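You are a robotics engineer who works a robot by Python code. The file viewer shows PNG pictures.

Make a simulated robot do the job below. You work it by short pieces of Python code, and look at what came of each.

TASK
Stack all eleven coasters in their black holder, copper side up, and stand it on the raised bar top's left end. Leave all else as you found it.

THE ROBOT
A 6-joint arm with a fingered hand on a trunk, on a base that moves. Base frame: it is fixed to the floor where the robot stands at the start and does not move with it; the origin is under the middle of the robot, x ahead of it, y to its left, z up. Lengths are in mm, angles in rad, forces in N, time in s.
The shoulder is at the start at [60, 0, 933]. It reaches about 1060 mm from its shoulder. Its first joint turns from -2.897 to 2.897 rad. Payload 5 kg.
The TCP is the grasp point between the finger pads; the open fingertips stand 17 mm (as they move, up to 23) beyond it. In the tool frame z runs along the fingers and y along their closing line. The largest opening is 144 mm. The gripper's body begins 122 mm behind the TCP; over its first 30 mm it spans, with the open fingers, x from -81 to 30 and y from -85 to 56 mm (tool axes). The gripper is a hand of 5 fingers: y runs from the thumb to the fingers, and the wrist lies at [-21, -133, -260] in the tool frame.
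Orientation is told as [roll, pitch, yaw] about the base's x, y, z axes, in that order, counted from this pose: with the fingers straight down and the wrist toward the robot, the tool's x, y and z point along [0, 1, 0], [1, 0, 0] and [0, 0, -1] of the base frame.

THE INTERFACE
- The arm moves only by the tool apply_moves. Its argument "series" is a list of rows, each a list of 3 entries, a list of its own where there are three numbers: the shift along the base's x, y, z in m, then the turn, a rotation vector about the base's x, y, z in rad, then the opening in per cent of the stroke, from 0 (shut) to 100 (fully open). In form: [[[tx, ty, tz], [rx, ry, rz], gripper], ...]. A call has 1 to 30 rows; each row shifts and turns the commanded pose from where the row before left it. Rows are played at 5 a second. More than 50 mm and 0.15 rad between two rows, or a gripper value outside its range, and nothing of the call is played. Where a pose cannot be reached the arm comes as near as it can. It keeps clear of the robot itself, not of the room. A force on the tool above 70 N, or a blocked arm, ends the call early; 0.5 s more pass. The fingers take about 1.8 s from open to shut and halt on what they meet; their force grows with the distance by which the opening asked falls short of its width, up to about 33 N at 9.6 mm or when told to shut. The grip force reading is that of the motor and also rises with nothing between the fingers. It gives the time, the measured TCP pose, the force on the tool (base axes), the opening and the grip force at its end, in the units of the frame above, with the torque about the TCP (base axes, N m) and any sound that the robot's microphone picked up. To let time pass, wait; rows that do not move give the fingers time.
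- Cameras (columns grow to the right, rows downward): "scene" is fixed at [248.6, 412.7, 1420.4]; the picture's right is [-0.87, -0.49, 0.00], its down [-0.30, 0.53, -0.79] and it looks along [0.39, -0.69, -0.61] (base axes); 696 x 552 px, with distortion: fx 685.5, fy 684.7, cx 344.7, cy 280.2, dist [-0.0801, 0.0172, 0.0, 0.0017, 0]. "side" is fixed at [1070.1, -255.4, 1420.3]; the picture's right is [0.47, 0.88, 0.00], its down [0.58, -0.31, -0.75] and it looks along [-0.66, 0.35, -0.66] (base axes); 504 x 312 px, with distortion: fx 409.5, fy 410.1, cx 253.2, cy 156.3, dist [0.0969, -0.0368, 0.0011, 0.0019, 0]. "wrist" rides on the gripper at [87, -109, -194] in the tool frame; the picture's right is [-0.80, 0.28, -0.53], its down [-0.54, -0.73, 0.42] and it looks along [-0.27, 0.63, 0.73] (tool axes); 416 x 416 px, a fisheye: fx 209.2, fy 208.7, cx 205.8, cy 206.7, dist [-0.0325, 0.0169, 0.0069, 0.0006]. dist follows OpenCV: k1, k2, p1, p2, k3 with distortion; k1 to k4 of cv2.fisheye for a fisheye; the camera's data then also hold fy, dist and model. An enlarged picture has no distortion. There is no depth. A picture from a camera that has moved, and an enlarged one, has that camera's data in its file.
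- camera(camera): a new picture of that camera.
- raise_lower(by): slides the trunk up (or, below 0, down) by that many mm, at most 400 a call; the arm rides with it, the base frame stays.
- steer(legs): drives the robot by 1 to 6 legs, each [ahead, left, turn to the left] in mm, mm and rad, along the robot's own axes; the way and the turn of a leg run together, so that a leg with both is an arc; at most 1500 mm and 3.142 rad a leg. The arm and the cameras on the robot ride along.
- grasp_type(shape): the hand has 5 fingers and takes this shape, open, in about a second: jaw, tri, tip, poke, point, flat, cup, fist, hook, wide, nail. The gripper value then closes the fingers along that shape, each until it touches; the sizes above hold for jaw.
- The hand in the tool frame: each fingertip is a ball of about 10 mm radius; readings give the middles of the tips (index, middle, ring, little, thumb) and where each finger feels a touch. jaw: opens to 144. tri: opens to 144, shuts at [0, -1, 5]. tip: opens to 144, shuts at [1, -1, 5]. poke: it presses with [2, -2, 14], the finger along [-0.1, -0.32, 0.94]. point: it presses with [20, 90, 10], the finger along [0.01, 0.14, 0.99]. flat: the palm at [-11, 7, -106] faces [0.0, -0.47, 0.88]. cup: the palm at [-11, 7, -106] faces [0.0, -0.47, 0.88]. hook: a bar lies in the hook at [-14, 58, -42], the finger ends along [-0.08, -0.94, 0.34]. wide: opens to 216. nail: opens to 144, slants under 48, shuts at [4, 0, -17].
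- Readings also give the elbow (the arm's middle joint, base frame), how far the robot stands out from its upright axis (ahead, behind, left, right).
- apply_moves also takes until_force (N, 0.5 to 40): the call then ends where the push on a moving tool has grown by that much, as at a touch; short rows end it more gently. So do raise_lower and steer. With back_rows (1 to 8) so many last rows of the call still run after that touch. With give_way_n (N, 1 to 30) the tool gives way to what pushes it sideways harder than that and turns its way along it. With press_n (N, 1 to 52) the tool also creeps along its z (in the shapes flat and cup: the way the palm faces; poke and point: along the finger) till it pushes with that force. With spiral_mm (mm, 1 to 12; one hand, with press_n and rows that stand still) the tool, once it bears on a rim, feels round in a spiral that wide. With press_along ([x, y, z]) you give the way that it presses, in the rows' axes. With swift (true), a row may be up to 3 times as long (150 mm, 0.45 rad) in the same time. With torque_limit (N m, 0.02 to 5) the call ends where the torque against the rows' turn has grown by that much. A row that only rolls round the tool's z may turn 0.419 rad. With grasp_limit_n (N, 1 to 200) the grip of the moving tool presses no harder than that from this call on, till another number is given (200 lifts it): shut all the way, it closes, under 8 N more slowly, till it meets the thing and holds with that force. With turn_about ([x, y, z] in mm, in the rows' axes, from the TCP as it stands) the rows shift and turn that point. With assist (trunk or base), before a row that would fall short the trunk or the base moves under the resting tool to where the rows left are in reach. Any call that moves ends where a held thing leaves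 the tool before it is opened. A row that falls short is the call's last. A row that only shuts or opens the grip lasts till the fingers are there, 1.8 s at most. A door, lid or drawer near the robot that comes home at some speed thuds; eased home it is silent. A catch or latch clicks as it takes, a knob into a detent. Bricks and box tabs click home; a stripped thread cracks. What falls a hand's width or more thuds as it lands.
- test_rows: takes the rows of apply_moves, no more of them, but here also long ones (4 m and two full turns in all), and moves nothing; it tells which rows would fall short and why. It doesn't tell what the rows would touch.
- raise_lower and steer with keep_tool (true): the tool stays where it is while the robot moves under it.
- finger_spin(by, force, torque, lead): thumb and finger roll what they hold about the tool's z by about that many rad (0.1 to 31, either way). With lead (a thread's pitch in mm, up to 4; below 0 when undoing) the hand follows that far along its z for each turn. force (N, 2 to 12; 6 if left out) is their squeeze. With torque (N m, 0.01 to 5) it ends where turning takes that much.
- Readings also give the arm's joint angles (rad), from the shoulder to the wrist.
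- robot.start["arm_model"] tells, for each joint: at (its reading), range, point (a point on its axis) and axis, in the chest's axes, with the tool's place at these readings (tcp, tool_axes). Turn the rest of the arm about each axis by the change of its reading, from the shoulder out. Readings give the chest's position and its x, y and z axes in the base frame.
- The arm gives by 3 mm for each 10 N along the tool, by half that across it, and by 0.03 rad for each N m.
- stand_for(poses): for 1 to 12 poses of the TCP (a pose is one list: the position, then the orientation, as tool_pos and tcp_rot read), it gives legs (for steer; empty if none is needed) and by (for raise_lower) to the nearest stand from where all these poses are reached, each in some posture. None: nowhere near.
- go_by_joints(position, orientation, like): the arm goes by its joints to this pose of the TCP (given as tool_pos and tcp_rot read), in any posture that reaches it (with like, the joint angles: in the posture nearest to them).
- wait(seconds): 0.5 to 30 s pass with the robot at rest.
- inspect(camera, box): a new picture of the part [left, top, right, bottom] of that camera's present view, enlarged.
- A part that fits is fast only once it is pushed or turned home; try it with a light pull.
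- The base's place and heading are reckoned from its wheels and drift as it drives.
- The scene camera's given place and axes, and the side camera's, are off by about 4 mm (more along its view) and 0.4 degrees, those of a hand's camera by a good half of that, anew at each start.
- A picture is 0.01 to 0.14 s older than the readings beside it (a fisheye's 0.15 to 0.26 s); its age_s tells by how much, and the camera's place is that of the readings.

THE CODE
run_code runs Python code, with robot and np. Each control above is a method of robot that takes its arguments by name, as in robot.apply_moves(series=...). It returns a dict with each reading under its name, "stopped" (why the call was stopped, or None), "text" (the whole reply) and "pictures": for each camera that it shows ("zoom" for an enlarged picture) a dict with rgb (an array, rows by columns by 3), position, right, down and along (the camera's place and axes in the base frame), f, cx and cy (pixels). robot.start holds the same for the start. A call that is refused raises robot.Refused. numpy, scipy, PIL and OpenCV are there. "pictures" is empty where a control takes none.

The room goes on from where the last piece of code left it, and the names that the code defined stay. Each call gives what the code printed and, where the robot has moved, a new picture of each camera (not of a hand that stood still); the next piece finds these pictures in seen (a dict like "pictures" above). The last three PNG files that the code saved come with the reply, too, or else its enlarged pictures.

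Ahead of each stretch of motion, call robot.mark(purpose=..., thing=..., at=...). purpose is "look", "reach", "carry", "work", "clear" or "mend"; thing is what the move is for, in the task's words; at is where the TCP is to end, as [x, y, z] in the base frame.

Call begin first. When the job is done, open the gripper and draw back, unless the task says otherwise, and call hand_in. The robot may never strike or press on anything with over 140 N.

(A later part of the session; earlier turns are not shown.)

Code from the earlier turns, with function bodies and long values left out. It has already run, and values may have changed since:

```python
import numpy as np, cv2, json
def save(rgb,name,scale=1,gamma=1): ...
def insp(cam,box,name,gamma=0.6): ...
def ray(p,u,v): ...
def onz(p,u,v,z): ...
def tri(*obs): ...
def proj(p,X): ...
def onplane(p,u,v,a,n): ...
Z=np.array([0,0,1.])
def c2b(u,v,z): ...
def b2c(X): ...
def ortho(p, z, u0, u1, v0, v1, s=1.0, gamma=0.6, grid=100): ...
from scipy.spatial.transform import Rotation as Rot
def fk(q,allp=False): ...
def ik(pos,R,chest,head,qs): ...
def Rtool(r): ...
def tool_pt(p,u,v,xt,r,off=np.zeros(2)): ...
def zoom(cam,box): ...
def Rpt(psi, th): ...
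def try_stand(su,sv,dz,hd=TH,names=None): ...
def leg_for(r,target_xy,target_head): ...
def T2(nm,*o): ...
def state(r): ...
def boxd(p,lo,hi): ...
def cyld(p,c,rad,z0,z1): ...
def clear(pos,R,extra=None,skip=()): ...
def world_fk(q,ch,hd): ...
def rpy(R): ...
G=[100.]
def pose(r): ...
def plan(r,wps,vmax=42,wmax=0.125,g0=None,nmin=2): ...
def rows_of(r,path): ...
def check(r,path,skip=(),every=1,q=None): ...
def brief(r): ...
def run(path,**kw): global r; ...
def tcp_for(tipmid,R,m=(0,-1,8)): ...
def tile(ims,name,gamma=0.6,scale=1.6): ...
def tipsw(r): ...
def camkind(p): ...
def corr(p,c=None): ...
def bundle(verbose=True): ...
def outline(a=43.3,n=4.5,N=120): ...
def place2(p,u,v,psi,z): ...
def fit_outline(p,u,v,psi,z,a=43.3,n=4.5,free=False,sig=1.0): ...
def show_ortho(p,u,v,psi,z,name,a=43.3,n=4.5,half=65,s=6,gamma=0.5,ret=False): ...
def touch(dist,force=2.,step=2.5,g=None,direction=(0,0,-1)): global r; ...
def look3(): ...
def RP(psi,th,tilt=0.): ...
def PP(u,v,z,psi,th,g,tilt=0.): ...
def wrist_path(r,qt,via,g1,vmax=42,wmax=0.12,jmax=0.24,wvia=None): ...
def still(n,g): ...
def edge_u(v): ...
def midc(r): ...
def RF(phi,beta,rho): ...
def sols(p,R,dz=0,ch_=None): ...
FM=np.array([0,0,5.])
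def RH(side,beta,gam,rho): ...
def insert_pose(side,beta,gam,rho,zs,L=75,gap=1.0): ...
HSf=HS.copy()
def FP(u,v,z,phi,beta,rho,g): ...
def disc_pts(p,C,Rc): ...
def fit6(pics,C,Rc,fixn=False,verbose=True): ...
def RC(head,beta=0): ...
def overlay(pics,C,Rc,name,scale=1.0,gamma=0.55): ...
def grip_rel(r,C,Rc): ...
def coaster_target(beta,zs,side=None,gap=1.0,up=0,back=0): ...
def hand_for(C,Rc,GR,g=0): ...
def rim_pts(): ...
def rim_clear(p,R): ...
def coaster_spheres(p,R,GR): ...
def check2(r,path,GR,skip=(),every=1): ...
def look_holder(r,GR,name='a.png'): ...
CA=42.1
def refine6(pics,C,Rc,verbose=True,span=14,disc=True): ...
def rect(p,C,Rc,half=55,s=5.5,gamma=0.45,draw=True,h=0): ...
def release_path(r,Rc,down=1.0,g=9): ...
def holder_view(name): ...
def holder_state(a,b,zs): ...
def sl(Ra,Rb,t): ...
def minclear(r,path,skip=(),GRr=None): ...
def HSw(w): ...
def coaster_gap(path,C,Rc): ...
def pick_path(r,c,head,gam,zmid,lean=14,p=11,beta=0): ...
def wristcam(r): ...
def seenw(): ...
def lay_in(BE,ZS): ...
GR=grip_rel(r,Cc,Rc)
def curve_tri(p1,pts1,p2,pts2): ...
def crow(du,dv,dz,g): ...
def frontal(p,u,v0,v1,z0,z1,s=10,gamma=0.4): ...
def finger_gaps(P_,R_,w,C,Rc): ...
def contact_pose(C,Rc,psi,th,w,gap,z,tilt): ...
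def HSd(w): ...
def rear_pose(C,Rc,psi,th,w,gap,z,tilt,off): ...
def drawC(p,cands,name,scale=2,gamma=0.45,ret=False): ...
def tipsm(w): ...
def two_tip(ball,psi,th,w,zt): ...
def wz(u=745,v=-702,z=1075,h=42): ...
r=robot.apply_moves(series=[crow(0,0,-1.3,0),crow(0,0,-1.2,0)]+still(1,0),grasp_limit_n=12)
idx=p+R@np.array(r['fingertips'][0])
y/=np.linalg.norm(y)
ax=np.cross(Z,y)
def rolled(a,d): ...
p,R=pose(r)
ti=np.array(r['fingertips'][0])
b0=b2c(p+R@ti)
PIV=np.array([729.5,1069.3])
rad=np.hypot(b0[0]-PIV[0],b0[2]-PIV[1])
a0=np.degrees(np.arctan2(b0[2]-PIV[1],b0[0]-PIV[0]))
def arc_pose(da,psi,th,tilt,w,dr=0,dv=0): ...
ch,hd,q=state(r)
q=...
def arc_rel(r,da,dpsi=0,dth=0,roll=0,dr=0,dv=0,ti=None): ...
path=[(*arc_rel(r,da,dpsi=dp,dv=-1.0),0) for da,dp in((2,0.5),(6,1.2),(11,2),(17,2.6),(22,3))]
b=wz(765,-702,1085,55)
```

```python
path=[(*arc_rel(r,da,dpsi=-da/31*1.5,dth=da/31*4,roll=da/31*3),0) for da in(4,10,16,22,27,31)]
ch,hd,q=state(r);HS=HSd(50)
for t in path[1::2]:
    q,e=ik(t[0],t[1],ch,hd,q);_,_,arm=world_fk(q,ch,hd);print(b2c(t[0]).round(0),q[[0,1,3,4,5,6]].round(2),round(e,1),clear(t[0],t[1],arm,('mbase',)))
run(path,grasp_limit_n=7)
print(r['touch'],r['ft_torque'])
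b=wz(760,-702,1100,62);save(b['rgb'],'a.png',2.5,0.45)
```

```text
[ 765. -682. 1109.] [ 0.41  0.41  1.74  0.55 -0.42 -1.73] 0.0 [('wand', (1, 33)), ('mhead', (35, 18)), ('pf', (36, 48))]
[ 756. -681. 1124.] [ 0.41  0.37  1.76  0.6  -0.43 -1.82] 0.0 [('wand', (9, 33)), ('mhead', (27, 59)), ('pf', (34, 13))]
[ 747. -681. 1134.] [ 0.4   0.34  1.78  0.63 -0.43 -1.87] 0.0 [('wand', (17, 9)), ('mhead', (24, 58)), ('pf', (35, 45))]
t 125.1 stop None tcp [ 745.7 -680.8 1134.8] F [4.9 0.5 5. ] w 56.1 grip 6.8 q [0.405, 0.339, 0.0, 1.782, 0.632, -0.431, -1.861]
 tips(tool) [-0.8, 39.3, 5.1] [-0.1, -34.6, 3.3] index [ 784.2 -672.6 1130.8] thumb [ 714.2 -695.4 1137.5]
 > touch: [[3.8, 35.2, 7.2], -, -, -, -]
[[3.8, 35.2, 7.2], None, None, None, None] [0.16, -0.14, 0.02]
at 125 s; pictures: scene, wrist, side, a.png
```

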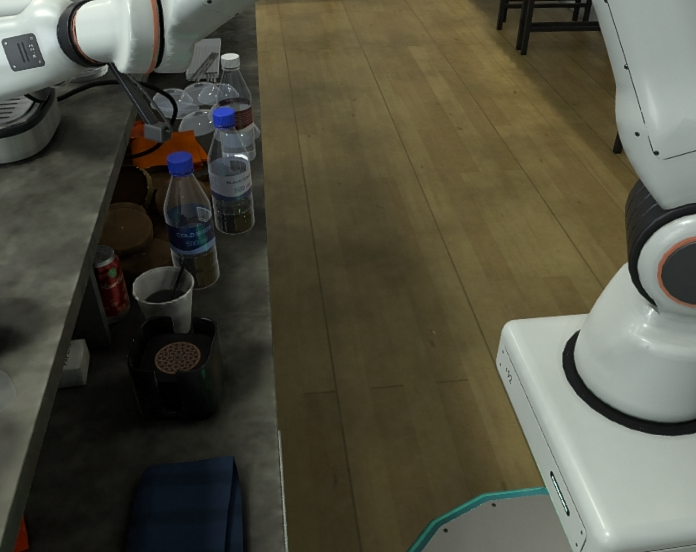

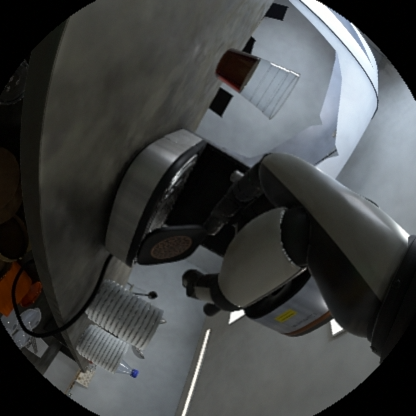

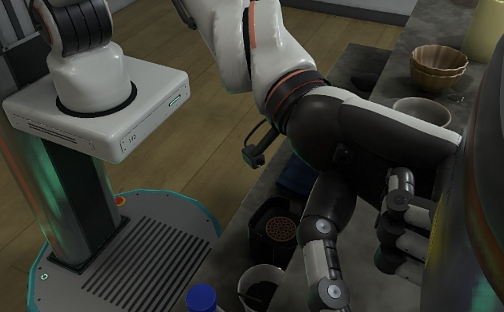

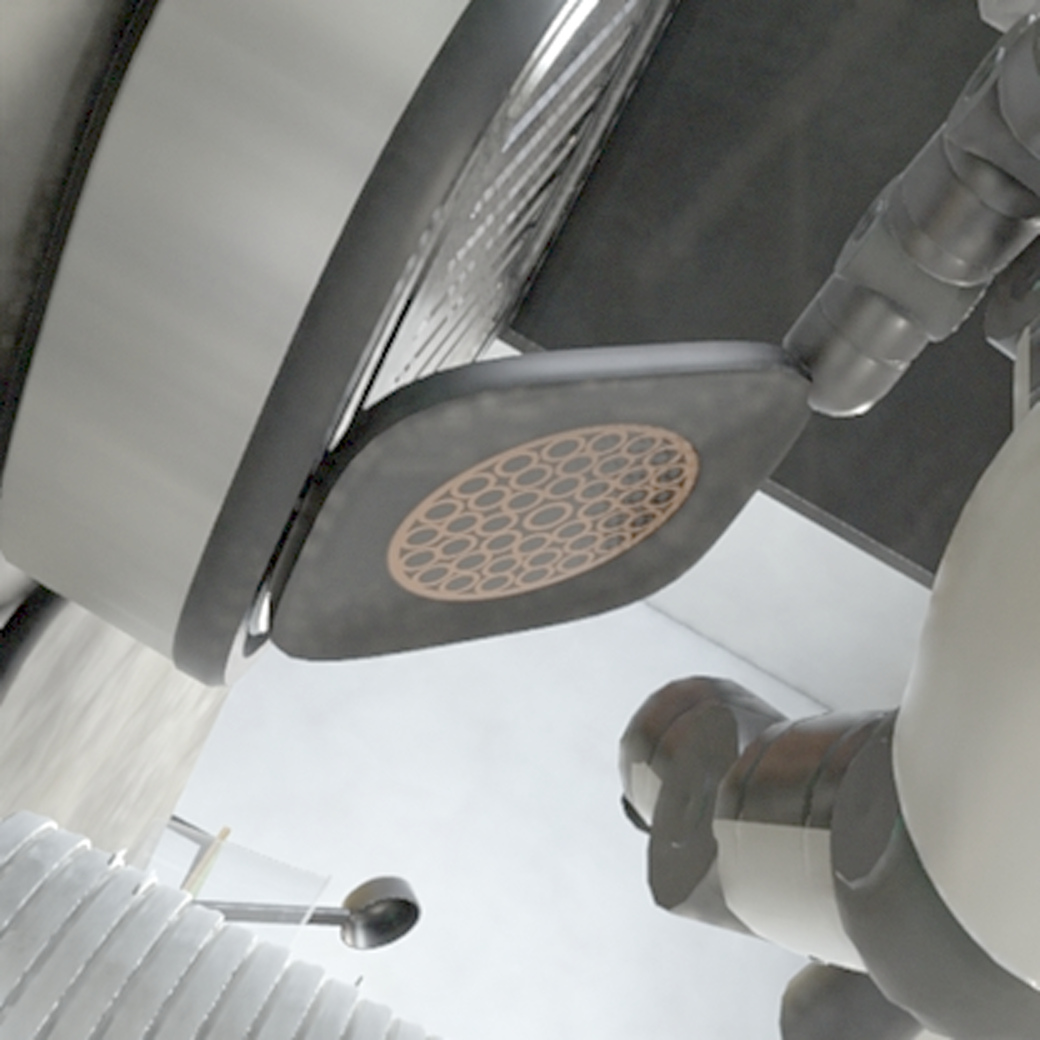

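```python
def RCt(head,alpha): return RC(head,-alpha)
C1=c2b(729.5+42*np.cos(.8)-6.4*np.sin(.8),-706,1069.3+42*np.sin(.8)+6.4*np.cos(.8));R1=RCt(0,46)
b=wz(756,-702,1103,45)
C1,R1=fit6([b],C1,R1)
s_=zoom('scene',[0,50,90,140])
drawC(b,[(C1,R1)],'a.png',2.4);drawC(s_,[(C1,R1)],'b.png',1.6)
p,R=pose(r);print('ball local',(R1.T@(p+R@np.array(r['fingertips'][0])-C1)).round(1),'touch',(R1.T@(p+R@np.array(r['touch'][0])-C1)).round(1))
```

```text
fit [ 756.7 -710.2 1101.3] heading 5.4 nose down -46.4 left up 0.5 n 90 med res 0.1
ball local [42.7 34.8 -2.5] touch [36.6 32.6 -2.6]
at 128 s; pictures: a.png, b.png
```

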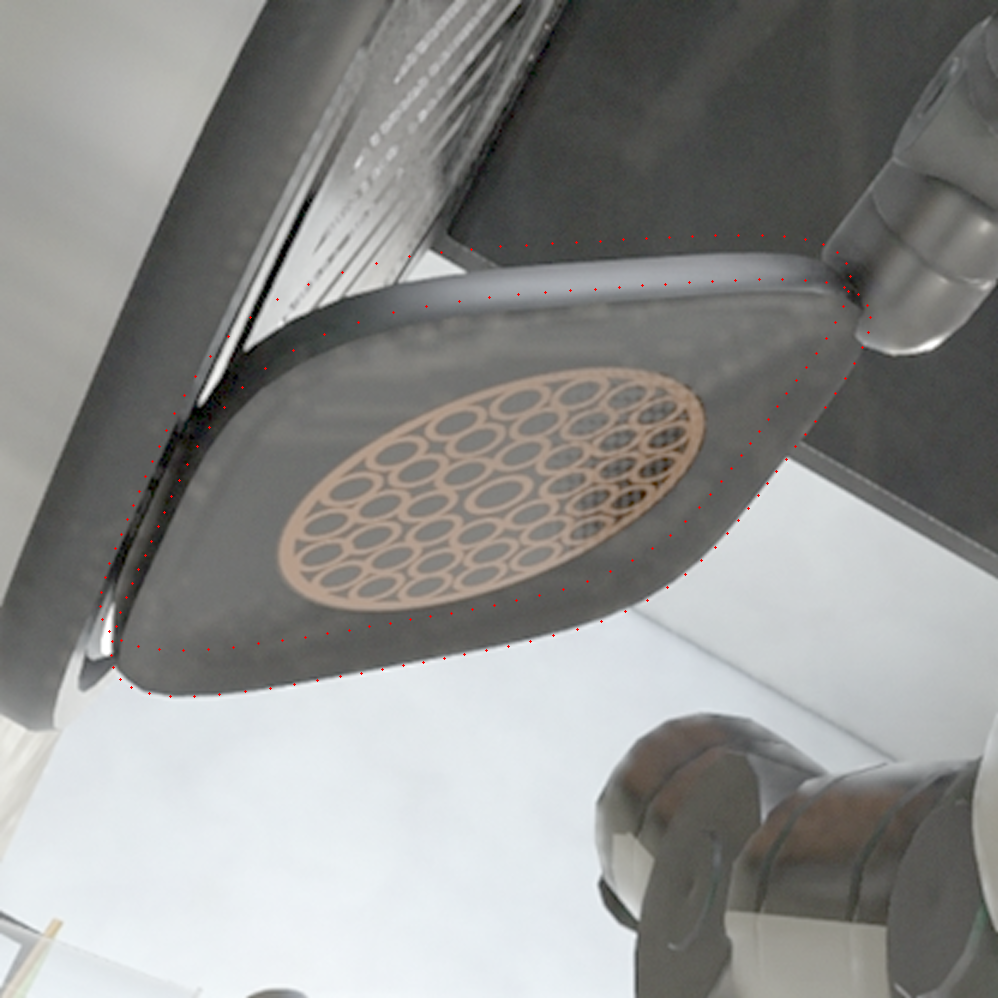

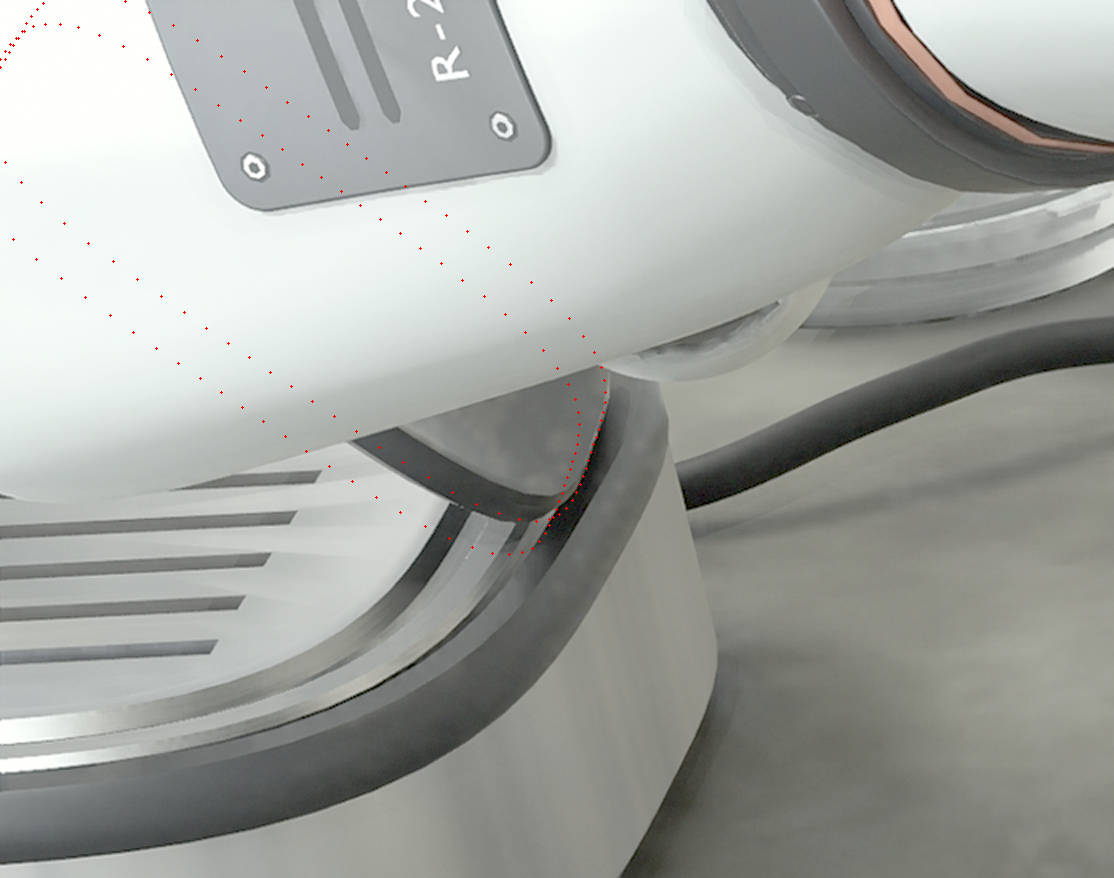

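```python
print(HSf[:7]);print(FM,GR[0].round(1),GR[1].round(2))
ch,hd,q=state(r);ZS=860.
def GRmake(gam,off,p=11,rho=180):
    # pinch point p inside the trailing edge, off to the left of its middle; hand yawed by gam
    Rc0=RC(0);R_=RF(gam,0,rho);pin=Rc0@np.array([-(CA-p),off,-3.2]);P_=pin-R_@FM
    return R_.T@(-P_),R_.T@Rc0
HS=HSw(4)
for gam in(-20,-10,0,10,22):
  for side in(-7.25,-97.25):
   for be in(35,43):
    g_=GRmake(gam,15);P_,R_,_=hand_for(*coaster_target(be,ZS,side=side),g_)
    print(gam,side,be,[list(x) for x in sols(P_,R_) if x[4]<0],clear(P_,R_,None,('holder',)))
```

```text
[[   2.     10.6     6.      8.75]
 [   0.    -12.      4.     11.  ]
 [   3.     20.    -14.     10.5 ]
 [   5.     41.    -49.     12.  ]
 [   9.     43.   -111.     15.  ]
 [   0.    -26.    -22.     13.  ]
 [   0.    -41.    -64.     17.  ]]
[0. 0. 5.] [11.2 -4.2 33.2] [[ 0.39 -0.92 -0.02]
 [-0.    0.02 -1.  ]
 [ 0.92  0.39  0.01]]
-20 -7.25 35 [[np.float64(-0.02), np.float64(0.11), np.float64(2.3), np.float64(2.71), np.float64(-0.67), np.float64(1.06)]] [('towel', (62, 13)), ('counter', (71, 9)), ('bar', (90, 5))]
-20 -7.25 43 [] [('bar', (77, 5)), ('towel', (77, 11)), ('counter', (87, 9))]
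-20 -97.25 35 [] [('bowl', (-28, 22)), ('bar', (-22, 8)), ('towel', (67, 9))]
-20 -97.25 43 [[np.float64(0.09), np.float64(0.71), np.float64(1.34), np.float64(-2.77), np.float64(-1.66), np.float64(2.39)]] [('bar', (-24, 21)), ('bowl', (-7, 22)), ('towel', (81, 9))]
-10 -7.25 35 [] [('towel', (72, 11)), ('counter', (74, 9)), ('bar', (91, 5))]
-10 -7.25 43 [] [('bar', (77, 5)), ('towel', (85, 11)), ('counter', (90, 9))]
-10 -97.25 35 [] [('bar', (-24, 21)), ('bowl', (-18, 19)), ('towel', (66, 9))]
-10 -97.25 43 [] [('bar', (-24, 21)), ('bowl', (-2, 18)), ('towel', (81, 9))]
0 -7.25 35 [] [('counter', (75, 9)), ('towel', (80, 11)), ('bar', (92, 5))]
0 -7.25 43 [] [('bar', (78, 5)), ('counter', (92, 9)), ('towel', (94, 11))]
0 -97.25 35 [] [('bar', (-22, 18)), ('bowl', (0, 19)), ('towel', (65, 9))]
0 -97.25 43 [] [('bar', (-22, 18)), ('bowl', (8, 18)), ('towel', (82, 9))]
10 -7.25 35 [[np.float64(0.35), np.float64(0.04), np.float64(2.33), np.float64(-2.58), np.float64(-0.61), np.float64(-0.51)]] [('counter', (76, 9)), ('towel', (89, 11)), ('bar', (92, 5))]
10 -7.25 43 [[np.float64(0.32), np.float64(0.1), np.float64(2.19), np.float64(-2.66), np.float64(-0.85), np.float64(-0.27)]] [('bar', (78, 5)), ('counter', (93, 9)), ('cup', (102, 0))]
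10 -97.25 35 [] [('bar', (-20, 18)), ('bowl', (27, 18)), ('towel', (65, 9))]
10 -97.25 43 [] [('bar', (-16, 18)), ('bowl', (28, 18)), ('towel', (81, 9))]
22 -7.25 35 [[np.float64(0.48), np.float64(0.12), np.float64(2.27), np.float64(-2.32), np.float64(-0.81), np.float64(-0.88)]] [('counter', (77, 9)), ('bar', (92, 5)), ('towel', (100, 11))]
22 -7.25 43 [[np.float64(0.45), np.float64(0.17), np.float64(2.13), np.float64(-2.43), np.float64(-1.01), np.float64(-0.6)]] [('bar', (79, 5)), ('counter', (93, 9)), ('b1', (99, 25))]
22 -97.25 35 [[np.float64(-0.04), np.float64(0.27), np.float64(2.06), np.float64(2.77), np.float64(-0.72), np.float64(2.08)]] [('bar', (12, 18)), ('bowl', (57, 18)), ('towel', (64, 9))]
22 -97.25 43 [] [('bar', (10, 15)), ('bowl', (59, 18)), ('towel', (81, 9))]
at 128 s; pictures: none, as the robot has not moved
```

```python
ti0=np.array(r['fingertips'][0]);ti1=np.array([ti0[0],35.6,ti0[2]])
path=[]
for f in(0.2,0.45,0.7,0.9,1.0):
    fw=min(1,f*2.2+0.4)
    path.append((*arc_rel(r,9*f,dpsi=-1*f,dth=10*f,roll=13*f,dr=-1.0*f,ti=ti0+(ti1-ti0)*fw),(56-8*fw)/1.44))
ch,hd,q=state(r);HS=HSd(48)
for t in path[::2]:
    q,e=ik(t[0],t[1],ch,hd,q);_,_,arm=world_fk(q,ch,hd);print(b2c(t[0]).round(0),t[2],q[[0,1,3,4,5,6]].round(2),round(e,1),clear(t[0],t[1],arm,('mbase',)))
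```

```text
[ 747. -680. 1137.] 34.22222222222222 [ 0.39  0.34  1.78  0.69 -0.45 -1.96] 0.0 [('wand', (15, 11)), ('mhead', (28, 59)), ('pf', (37, 45))]
[ 742. -679. 1144.] 33.333333333333336 [ 0.38  0.34  1.79  0.77 -0.48 -2.16] 0.0 [('wand', (15, 11)), ('mhead', (37, 14)), ('pf', (42, 45))]
[ 740. -679. 1148.] 33.333333333333336 [ 0.37  0.33  1.8   0.8  -0.49 -2.26] 0.0 [('wand', (17, 11)), ('mhead', (37, 14)), ('pf', (45, 46))]
at 128 s; pictures: none, as the robot has not moved
```

```python
run(path,grasp_limit_n=12)
print(r['touch'],r['ft_torque'])
def fitC(C1,R1,name='a.png',h=48):
    b=wz(*b2c(C1),h);C1,R1=fit6([b],C1,R1);drawC(b,[(C1,R1)],name,2.4)
    p,R=pose(r);print('index local',(R1.T@(p+R@np.array(r['fingertips'][0])-C1)).round(1),'thumb local',(R1.T@(p+R@np.array(r['fingertips'][4])-C1)).round(1),'touch',[None if t is None else (R1.T@(p+R@np.array(t)-C1)).round(1) for t in r['touch']])
    return C1,R1
def tipC(C1,R1,da):
    pv=C1+R1@np.array([-41,0,-4]);Q=Rot.from_rotvec(-R1[:,1]*np.radians(da)).as_matrix();return pv+Q@(C1-pv),Q@R1
C1,R1=fitC(*tipC(C1,R1,11))
```

```text
t 131.1 stop None tcp [ 739.8 -679.2 1149.6] F [2.2 2.8 3.8] w 50.5 grip 0.1 q [0.374, 0.332, 0.0, 1.799, 0.796, -0.485, -2.258]
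 tips(tool) [-0.8, 40.1, 7.1] [-1.0, -35.3, 4.0] index [ 778.3 -673.7 1137.5] thumb [ 709.6 -693.7 1161.5]
 > touch: [[5.3, 37.1, 8.7], -, -, -, -]
[[5.3, 37.1, 8.7], None, None, None, None] [0.14, -0.14, 0.04]
fit [ 752.  -711.5 1104.6] heading 6.6 nose down -53.8 left up 0.2 n 90 med res 0.03
index local [44.6 34.5 -5.3] thumb local [22.2 23.  65.9] touch [array([38. , 32.2, -4.6]), None, None, None, None]
at 131 s; pictures: scene, wrist, side, a.png
```

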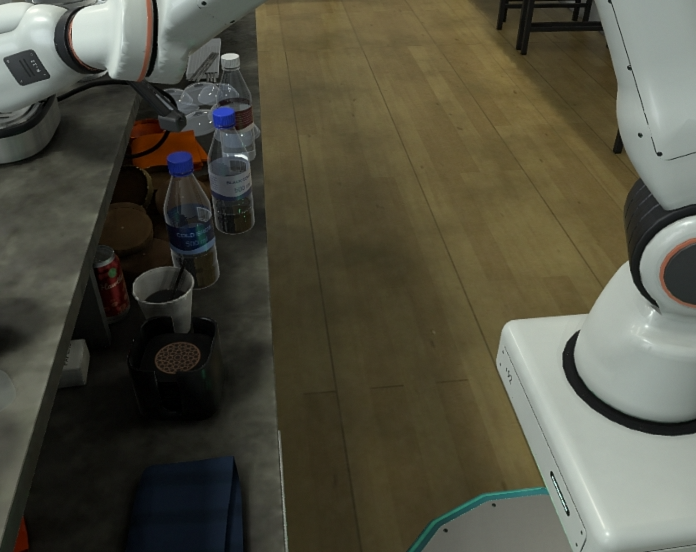

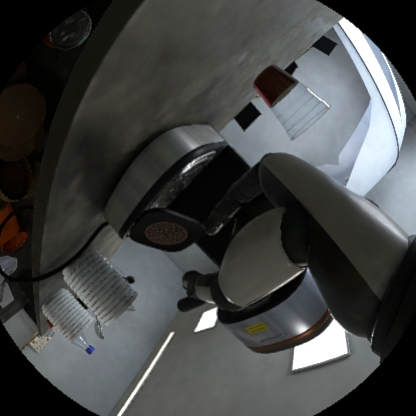

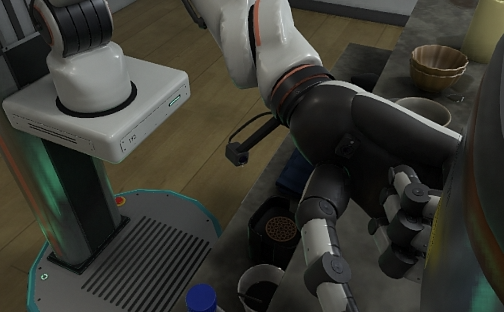

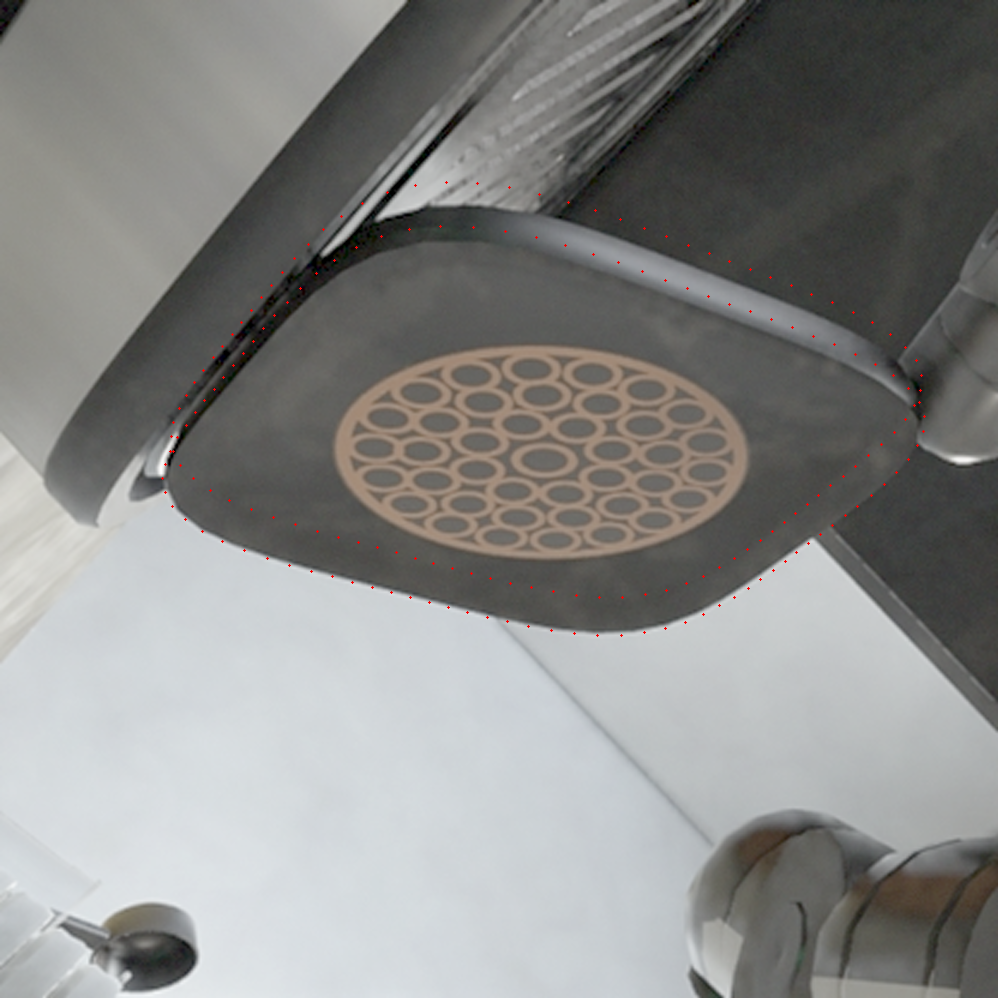

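```python
ti0=np.array(r['fingertips'][0]);ti1=np.array([ti0[0],38,ti0[2]])
path=[]
for f in(0.2,0.45,0.7,0.9,1.0):
    path.append((*arc_rel(r,7*f,dpsi=0,dth=3*f,roll=16*f,dr=-0.8*f,dv=0.8*f,ti=ti0+(ti1-ti0)*f),48/1.44))
ch,hd,q=state(r);HS=HSd(48)
for t in path[::2]:
    q,e=ik(t[0],t[1],ch,hd,q);_,_,arm=world_fk(q,ch,hd);cl=clear(t[0],t[1],arm,('mbase',));print(b2c(t[0]).round(0),t[2],q[[0,1,3,4,5,6]].round(2),round(e,1),cl)
if cl[0][1][0]>3:
    run(path)
    print(r['touch'],r['ft_torque'])
    C1,R1=fitC(*tipC(C1,R1,9))
```

```text
[ 739. -679. 1153.] 33.333333333333336 [ 0.37  0.33  1.79  0.87 -0.46 -2.4 ] 0.0 [('wand', (17, 11)), ('mhead', (35, 14)), ('pf', (45, 46))]
[ 737. -677. 1159.] 33.333333333333336 [ 0.36  0.32  1.76  1.12 -0.41 -2.79] 0.0 [('wand', (17, 11)), ('mhead', (33, 14)), ('pf', (47, 46))]
[ 737. -676. 1163.] 33.333333333333336 [ 0.35  0.32  1.74  1.26 -0.4  -3.  ] 1.3 [('wand', (18, 11)), ('mhead', (33, 14)), ('pf', (46, 1))]
t 132.6 stop None tcp [ 735.  -677.  1160.3] F [-0.3 -1.3  0.8] w 49.5 grip 0.1 q [0.349, 0.316, 0.0, 1.744, 1.276, -0.401, -3.018]
 tips(tool) [-0.1, 34.2, 5.0] [-0.1, -34.8, 4.0] index [ 763.4 -672.7 1141.1] thumb [ 709.2 -689.9 1180.2]
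Traceback (most recent call last):
  File "code112", line 10, in <module>
    print(r['touch'],r['ft_torque'])
          ~^^^^^^^^^
KeyError: 'touch'
at 133 s; pictures: scene, wrist, side
```

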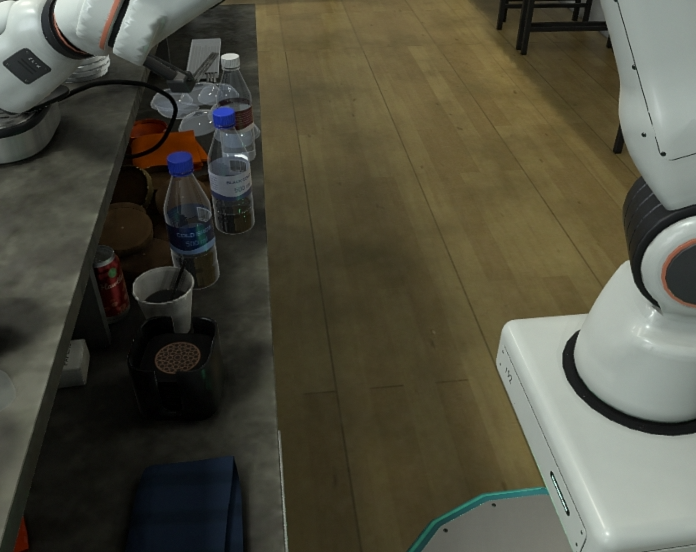

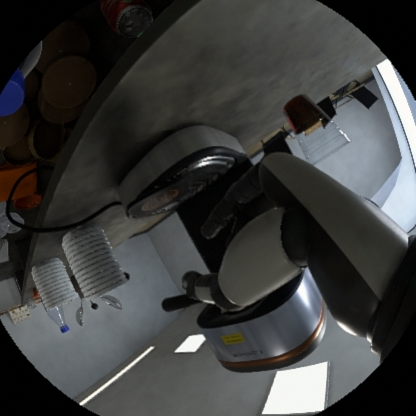

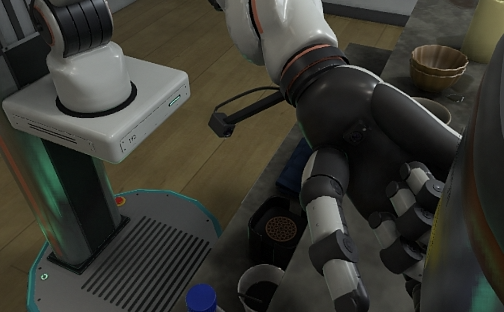

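```python
print(r['text'][-300:])
b=wz(770,-712,1075,50);s_=zoom('scene',[0,60,90,150])
Cc,Rc=fit6([b],c2b(772,-712,1075.3),RC(5),fixn=True)
drawC(b,[(Cc,Rc)],'a.png',2.4);drawC(s_,[(Cc,Rc)],'b.png',1.6)
```

```text
a turn about the tool's z of: [0.0, 0.0]
trunk travel left (down, up): [-492.0, 98.0]
robot x, y, heading: [167.8, -235.6, 0.636]
stands out: [787.0, 319.0, 319.0, 428.0]
chest position: [168.1, -229.1, 1083.1]
chest axes: [[0.8035, 0.5953, -0.0012], [-0.5953, 0.8035, 0.0002], [0.0011, 0.0005, 1.0]]
fit [ 748.3 -707.1 1076.3] heading -15.0 nose down -1.4 left up -0.3 n 85 med res 0.11
at 133 s; pictures: a.png, b.png
```

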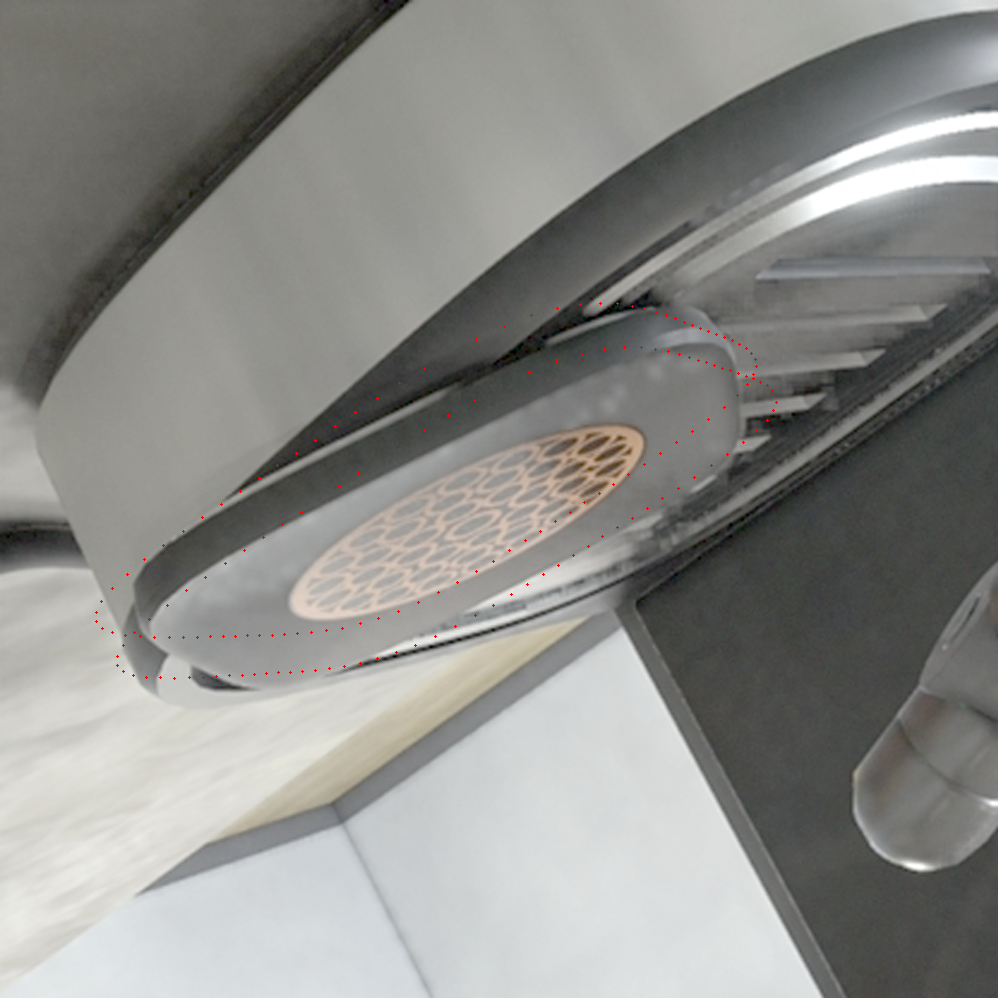

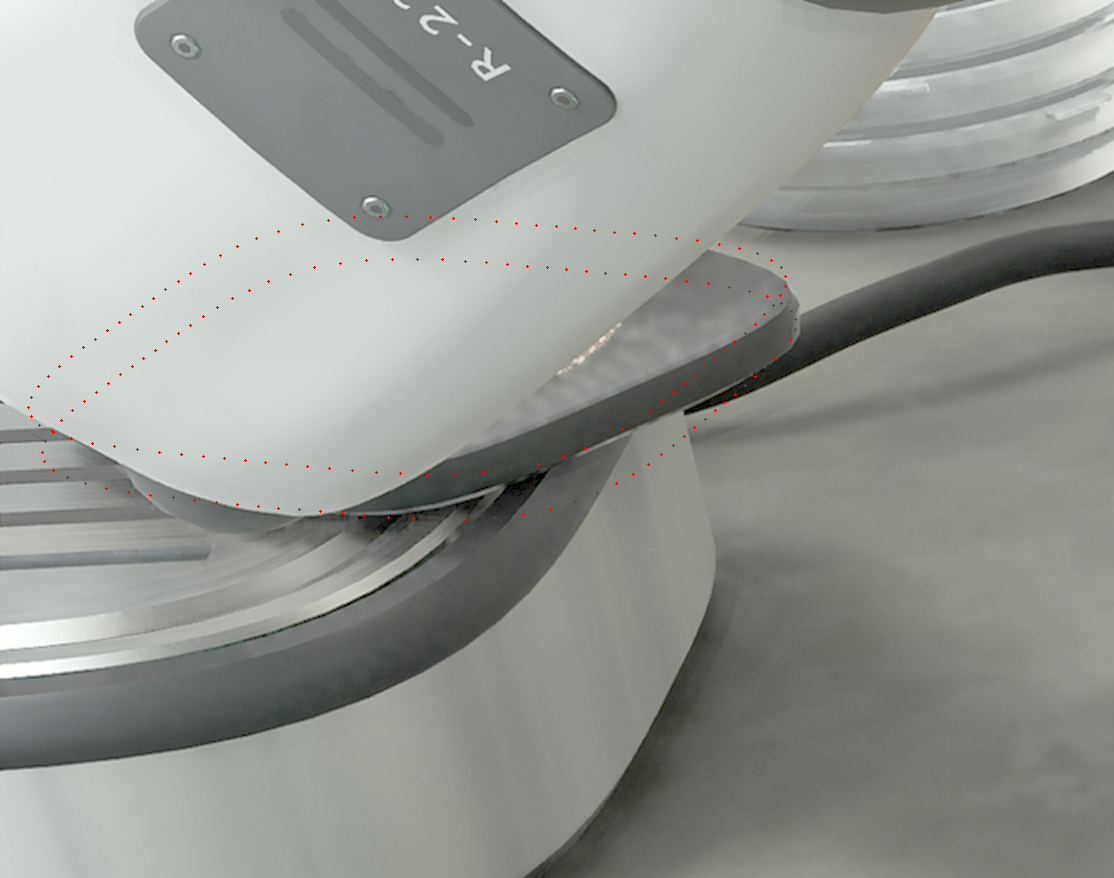

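```python
Cc,Rc=fit6([b],c2b(748,-707,1075.5),RC(-48),fixn=False)
Cc2,Rc2=fit6([b],c2b(748,-707,1075.5),RC(-48),fixn=True)
drawC(b,[(Cc,Rc)],'a.png',2.4);drawC(s_,[(Cc,Rc)],'b.png',1.6)
```

```text
fit [ 748.2 -707.  1076.3] heading -36.3 nose down -1.5 left up 0.3 n 83 med res 0.13
fit [ 748.1 -706.9 1076.3] heading -36.3 nose down -1.4 left up 0.3 n 83 med res 0.11
at 133 s; pictures: a.png, b.png
```

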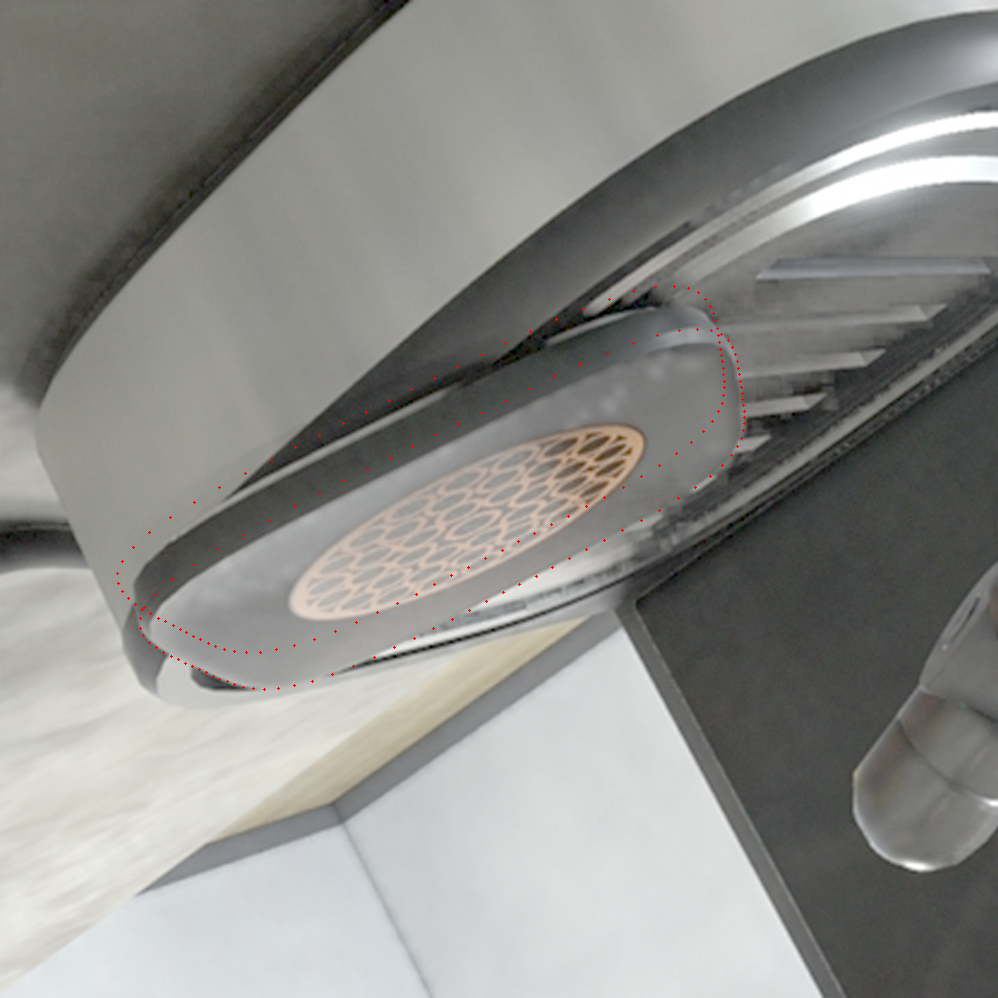

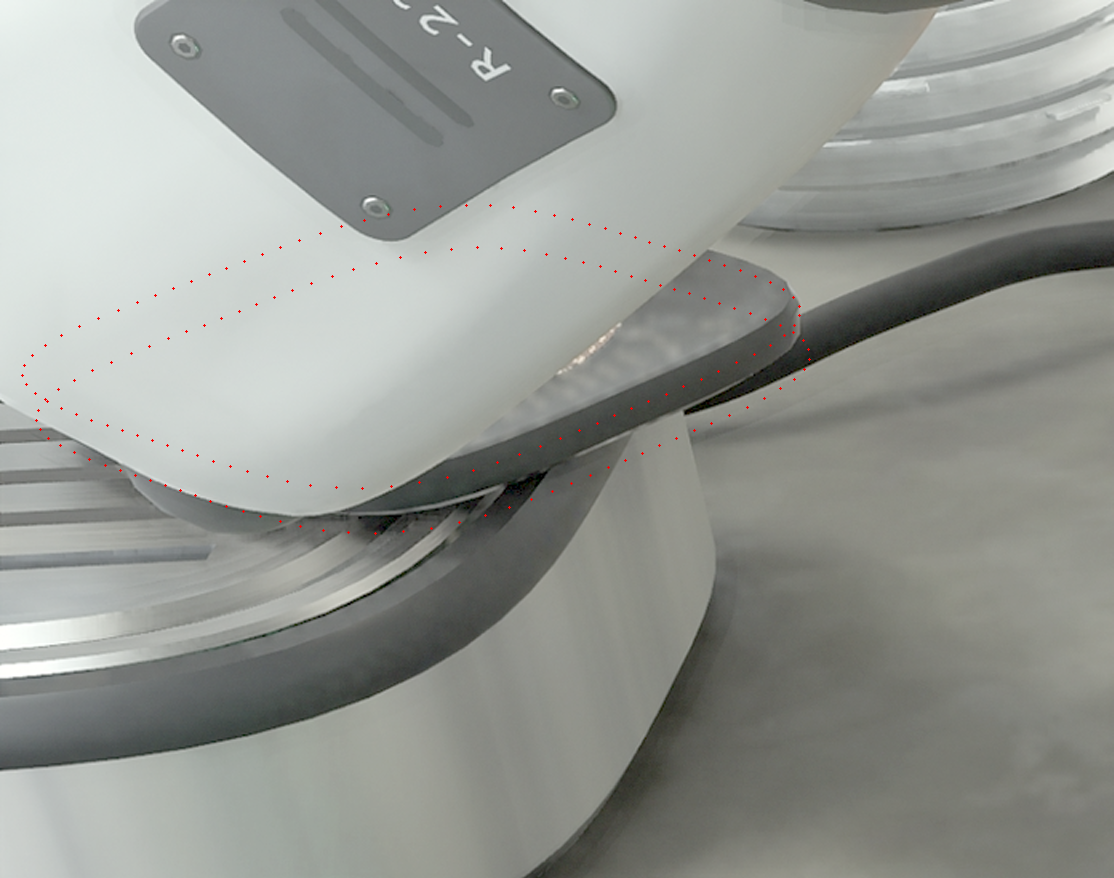

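```python
Cc=c2b(748.5,-708,1076.3);Rc=RC(-42)
def show(path,skip=('mbase',),every=1,GRr=None,cg=None):
    global HS
    ch,hd,q=state(r);qp=q.copy()
    for i,(P_,R_,g) in enumerate(path):
        HS=HSd(max(4,g*1.44));q,e=ik(P_,R_,ch,hd,q);_,_,arm=world_fk(q,ch,hd)
        if GRr is not None: arm=np.vstack([arm,coaster_spheres(P_,R_,GRr)])
        dq=np.abs(q-qp).max();qp=q.copy()
        if i%every==0 or i==len(path)-1 or e>1: print(i,b2c(P_).round(0),round(g),q[[0,1,3,4,5,6]].round(2),'dq',round(dq,2),'e',round(e,1),clear(P_,R_,arm,skip),'' if cg is None else finger_gaps(P_,R_,g*1.44,*cg).round(0))
    return q
p,R=pose(r)
wps=[FP(705,-685,1140,-50,5,122,30),FP(675,-698,1105,-22,10,145,26),FP(668,-706,1076,-10,12,180,22)]
path=plan(r,wps,vmax=25,wmax=0.12);show(path,skip=(),cg=(Cc,Rc))
```

```text
0 [ 729. -677. 1157.] 33 [ 0.39  0.28  1.79  1.06 -0.3  -2.87] dq 0.21 e 0.0 [('wand', (29, 11)), ('mhead', (36, 14)), ('mbase', (45, 31))] [50. 89.]
1 [ 719. -678. 1152.] 32 [ 0.46  0.23  1.85  0.22 -0.18 -2.12] dq 0.85 e 0.0 [('mhead', (39, 14)), ('mbase', (43, 30)), ('wand', (47, 11))] [47. 82.]
2 [ 709. -680. 1146.] 31 [ 0.55  0.21  1.88 -0.81 -0.25 -1.12] dq 1.02 e 0.0 [('mbase', (41, 3)), ('mhead', (49, 14)), ('wand', (65, 11))] [43. 75.]
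3 [ 699. -682. 1138.] 30 [ 0.62  0.2   1.89 -1.23 -0.38 -0.73] dq 0.42 e 0.0 [('mbase', (39, 27)), ('mhead', (63, 14)), ('bar', (81, 3))] [35. 69.]
4 [ 691. -685. 1131.] 29 [ 0.67  0.21  1.87 -1.44 -0.5  -0.58] dq 0.21 e 0.0 [('mbase', (35, 0)), ('bar', (73, 3)), ('mhead', (76, 14))] [29. 64.]
5 [ 685. -687. 1125.] 28 [ 0.71  0.22  1.84 -1.58 -0.61 -0.51] dq 0.14 e 0.0 [('mbase', (32, 0)), ('bar', (66, 3)), ('mhead', (88, 14))] [25. 61.]
6 [ 679. -690. 1119.] 28 [ 0.75  0.24  1.81 -1.68 -0.71 -0.48] dq 0.1 e 0.0 [('mbase', (32, 0)), ('bar', (59, 3)), ('b1', (79, 4))] [22. 57.]
7 [ 675. -693. 1114.] 27 [ 0.78  0.27  1.77 -1.77 -0.8  -0.47] dq 0.09 e 0.0 [('mbase', (34, 0)), ('bar', (52, 3)), ('b1', (71, 32))] [20. 53.]
8 [ 671. -695. 1108.] 26 [ 0.8   0.29  1.73 -1.84 -0.87 -0.48] dq 0.08 e 0.0 [('mbase', (36, 0)), ('bar', (45, 3)), ('b1', (64, 31))] [20. 49.]
9 [ 669. -698. 1102.] 25 [ 0.81  0.31  1.69 -1.91 -0.92 -0.5 ] dq 0.07 e 0.0 [('bar', (39, 3)), ('mbase', (39, 0)), ('b1', (57, 31))] [21. 44.]
10 [ 667. -700. 1096.] 25 [ 0.81  0.33  1.67 -1.98 -0.93 -0.55] dq 0.07 e 0.0 [('bar', (34, 9)), ('mbase', (42, 0)), ('b1', (51, 31))] [23. 40.]
11 [ 665. -701. 1091.] 24 [ 0.8   0.33  1.66 -2.06 -0.91 -0.62] dq 0.07 e 0.0 [('bar', (26, 9)), ('mbase', (45, 0)), ('b1', (46, 31))] [26. 36.]
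12 [ 664. -703. 1086.] 23 [ 0.79  0.32  1.67 -2.13 -0.86 -0.69] dq 0.08 e 0.0 [('bar', (19, 9)), ('b1', (40, 34)), ('mbase', (47, 0))] [29. 32.]
13 [ 663. -704. 1082.] 23 [ 0.78  0.31  1.7  -2.2  -0.79 -0.78] dq 0.09 e 0.0 [('bar', (13, 9)), ('b1', (34, 34)), ('mbase', (49, 0))] [31. 29.]
14 [ 663. -705. 1078.] 22 [ 0.77  0.31  1.72 -2.25 -0.72 -0.85] dq 0.07 e 0.0 [('bar', (10, 9)), ('b1', (29, 34)), ('mbase', (49, 1))] [33. 26.]
15 [ 663. -705. 1077.] 22 [ 0.76  0.3   1.73 -2.27 -0.69 -0.89] dq 0.03 e 0.0 [('bar', (8, 9)), ('b1', (28, 34)), ('mbase', (48, 1))] [34. 25.]
at 133 s; pictures: none, as the robot has not moved
```

```python
def refine(path,jmax=0.3,r_=None):
    r_=r if r_ is None else r_
    ch,hd,q=state(r_);p0,Ra=pose(r_);g0=G[0];out=[]
    for P_,R_,g in path:
        q2,e=ik(P_,R_,ch,hd,q);n=int(np.ceil(np.abs(q2-q).max()/jmax-1e-6));n=max(1,min(n,5))
        for k in range(1,n+1):
            t=k/n;out.append((p0+(P_-p0)*t,sl(Ra,R_,t),g0+(g-g0)*t))
        q=q2;p0,Ra,g0=P_,R_,g
    return out
wps=[FP(715,-685,1140,-57,-3,116,31),FP(690,-692,1122,-36,2,124,28),FP(672,-700,1098,-18,9,150,25),FP(668,-706,1078,-10,13,180,22)]
path=refine(plan(r,wps,vmax=25,wmax=0.13),0.33);show(path,skip=(),cg=(Cc,Rc))
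print(robot.test_rows(series=rows_of(r,path))['text'][:400])
```

```text
0 [ 733. -677. 1158.] 33 [ 0.37  0.3   1.78  1.1  -0.38 -2.86] dq 0.18 e 0.0 [('wand', (24, 11)), ('mhead', (37, 14)), ('mbase', (43, 31))] [50. 89.]
1 [ 730. -678. 1156.] 33 [ 0.38  0.29  1.81  0.91 -0.37 -2.67] dq 0.19 e 0.0 [('wand', (28, 11)), ('mhead', (39, 14)), ('mbase', (41, 31))] [49. 86.]
2 [ 726. -678. 1151.] 32 [ 0.42  0.27  1.86  0.56 -0.37 -2.33] dq 0.35 e 0.0 [('wand', (36, 11)), ('mbase', (37, 31)), ('mhead', (43, 14))] [45. 81.]
3 [ 721. -679. 1147.] 32 [ 0.45  0.26  1.91  0.25 -0.42 -2.02] dq 0.31 e 0.0 [('mbase', (33, 31)), ('wand', (44, 11)), ('mhead', (48, 14))] [42. 76.]
4 [ 715. -680. 1142.] 31 [ 0.5   0.25  1.94 -0.03 -0.45 -1.75] dq 0.28 e 0.0 [('mbase', (31, 30)), ('wand', (54, 11)), ('mhead', (55, 14))] [39. 70.]
5 [ 709. -682. 1138.] 31 [ 0.55  0.24  1.97 -0.25 -0.51 -1.53] dq 0.23 e 0.0 [('mbase', (29, 3)), ('mhead', (63, 14)), ('wand', (65, 11))] [36. 65.]
6 [ 705. -683. 1135.] 30 [ 0.59  0.24  1.97 -0.48 -0.53 -1.34] dq 0.22 e 0.0 [('mbase', (29, 3)), ('bar', (69, 4)), ('mhead', (69, 50))] [33. 63.]
7 [ 700. -684. 1132.] 30 [ 0.63  0.24  1.97 -0.68 -0.57 -1.17] dq 0.2 e 0.0 [('mbase', (31, 29)), ('bar', (67, 4)), ('mhead', (75, 50))] [31. 61.]
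8 [ 692. -687. 1127.] 29 [ 0.7   0.24  1.94 -0.99 -0.66 -0.92] dq 0.32 e 0.0 [('mbase', (33, 2)), ('bar', (64, 4)), ('mhead', (85, 50))] [27. 58.]
9 [ 686. -689. 1122.] 28 [ 0.75  0.25  1.9  -1.23 -0.74 -0.76] dq 0.24 e 0.0 [('mbase', (31, 0)), ('bar', (60, 32)), ('b1', (81, 4))] [23. 56.]
10 [ 680. -691. 1117.] 27 [ 0.79  0.27  1.85 -1.41 -0.8  -0.68] dq 0.18 e 0.0 [('mbase', (29, 0)), ('bar', (55, 31)), ('b1', (70, 4))] [20. 53.]
11 [ 675. -694. 1111.] 27 [ 0.81  0.28  1.81 -1.56 -0.84 -0.63] dq 0.15 e 0.0 [('mbase', (31, 0)), ('bar', (48, 3)), ('b1', (63, 4))] [18. 51.]
12 [ 672. -695. 1107.] 26 [ 0.82  0.3   1.77 -1.69 -0.88 -0.61] dq 0.13 e 0.0 [('mbase', (34, 0)), ('bar', (42, 3)), ('b1', (59, 32))] [19. 48.]
13 [ 669. -697. 1102.] 25 [ 0.82  0.31  1.73 -1.81 -0.9  -0.6 ] dq 0.12 e 0.0 [('bar', (37, 3)), ('mbase', (38, 0)), ('b1', (54, 31))] [20. 45.]
14 [ 667. -699. 1097.] 25 [ 0.82  0.32  1.69 -1.92 -0.92 -0.6 ] dq 0.11 e 0.0 [('bar', (33, 3)), ('mbase', (42, 0)), ('b1', (49, 31))] [23. 41.]
15 [ 665. -701. 1092.] 24 [ 0.81  0.33  1.68 -2.02 -0.91 -0.64] dq 0.1 e 0.0 [('bar', (27, 9)), ('mbase', (45, 0)), ('b1', (46, 31))] [25. 37.]
16 [ 664. -702. 1088.] 23 [ 0.8   0.32  1.67 -2.11 -0.87 -0.69] dq 0.09 e 0.0 [('bar', (20, 9)), ('b1', (42, 34)), ('mbase', (47, 0))] [28. 34.]
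17 [ 664. -704. 1084.] 23 [ 0.78  0.31  1.69 -2.2  -0.81 -0.75] dq 0.09 e 0.0 [('bar', (15, 9)), ('b1', (36, 34)), ('mbase', (49, 0))] [30. 30.]
18 [ 663. -705. 1080.] 22 [ 0.76  0.31  1.71 -2.27 -0.75 -0.81] dq 0.07 e 0.0 [('bar', (12, 9)), ('b1', (33, 34)), ('mbase', (49, 1))] [32. 27.]
19 [ 663. -705. 1079.] 22 [ 0.76  0.3   1.72 -2.3  -0.72 -0.84] dq 0.03 e 0.0 [('bar', (11, 9)), ('b1', (31, 34)), ('mbase', (48, 1))] [33. 26.]
every row is in reach
fingertips at the last pose, as now bent (base frame): [[950.0, -178.0, 1045.0], [889.0, -194.0, 1100.0], [870.0, -178.0, 1106.0], [855.0, -168.0, 1109.0], [963.0, -172.0, 1112.0]]
at 133 s; pictures: scene, wrist, side
```

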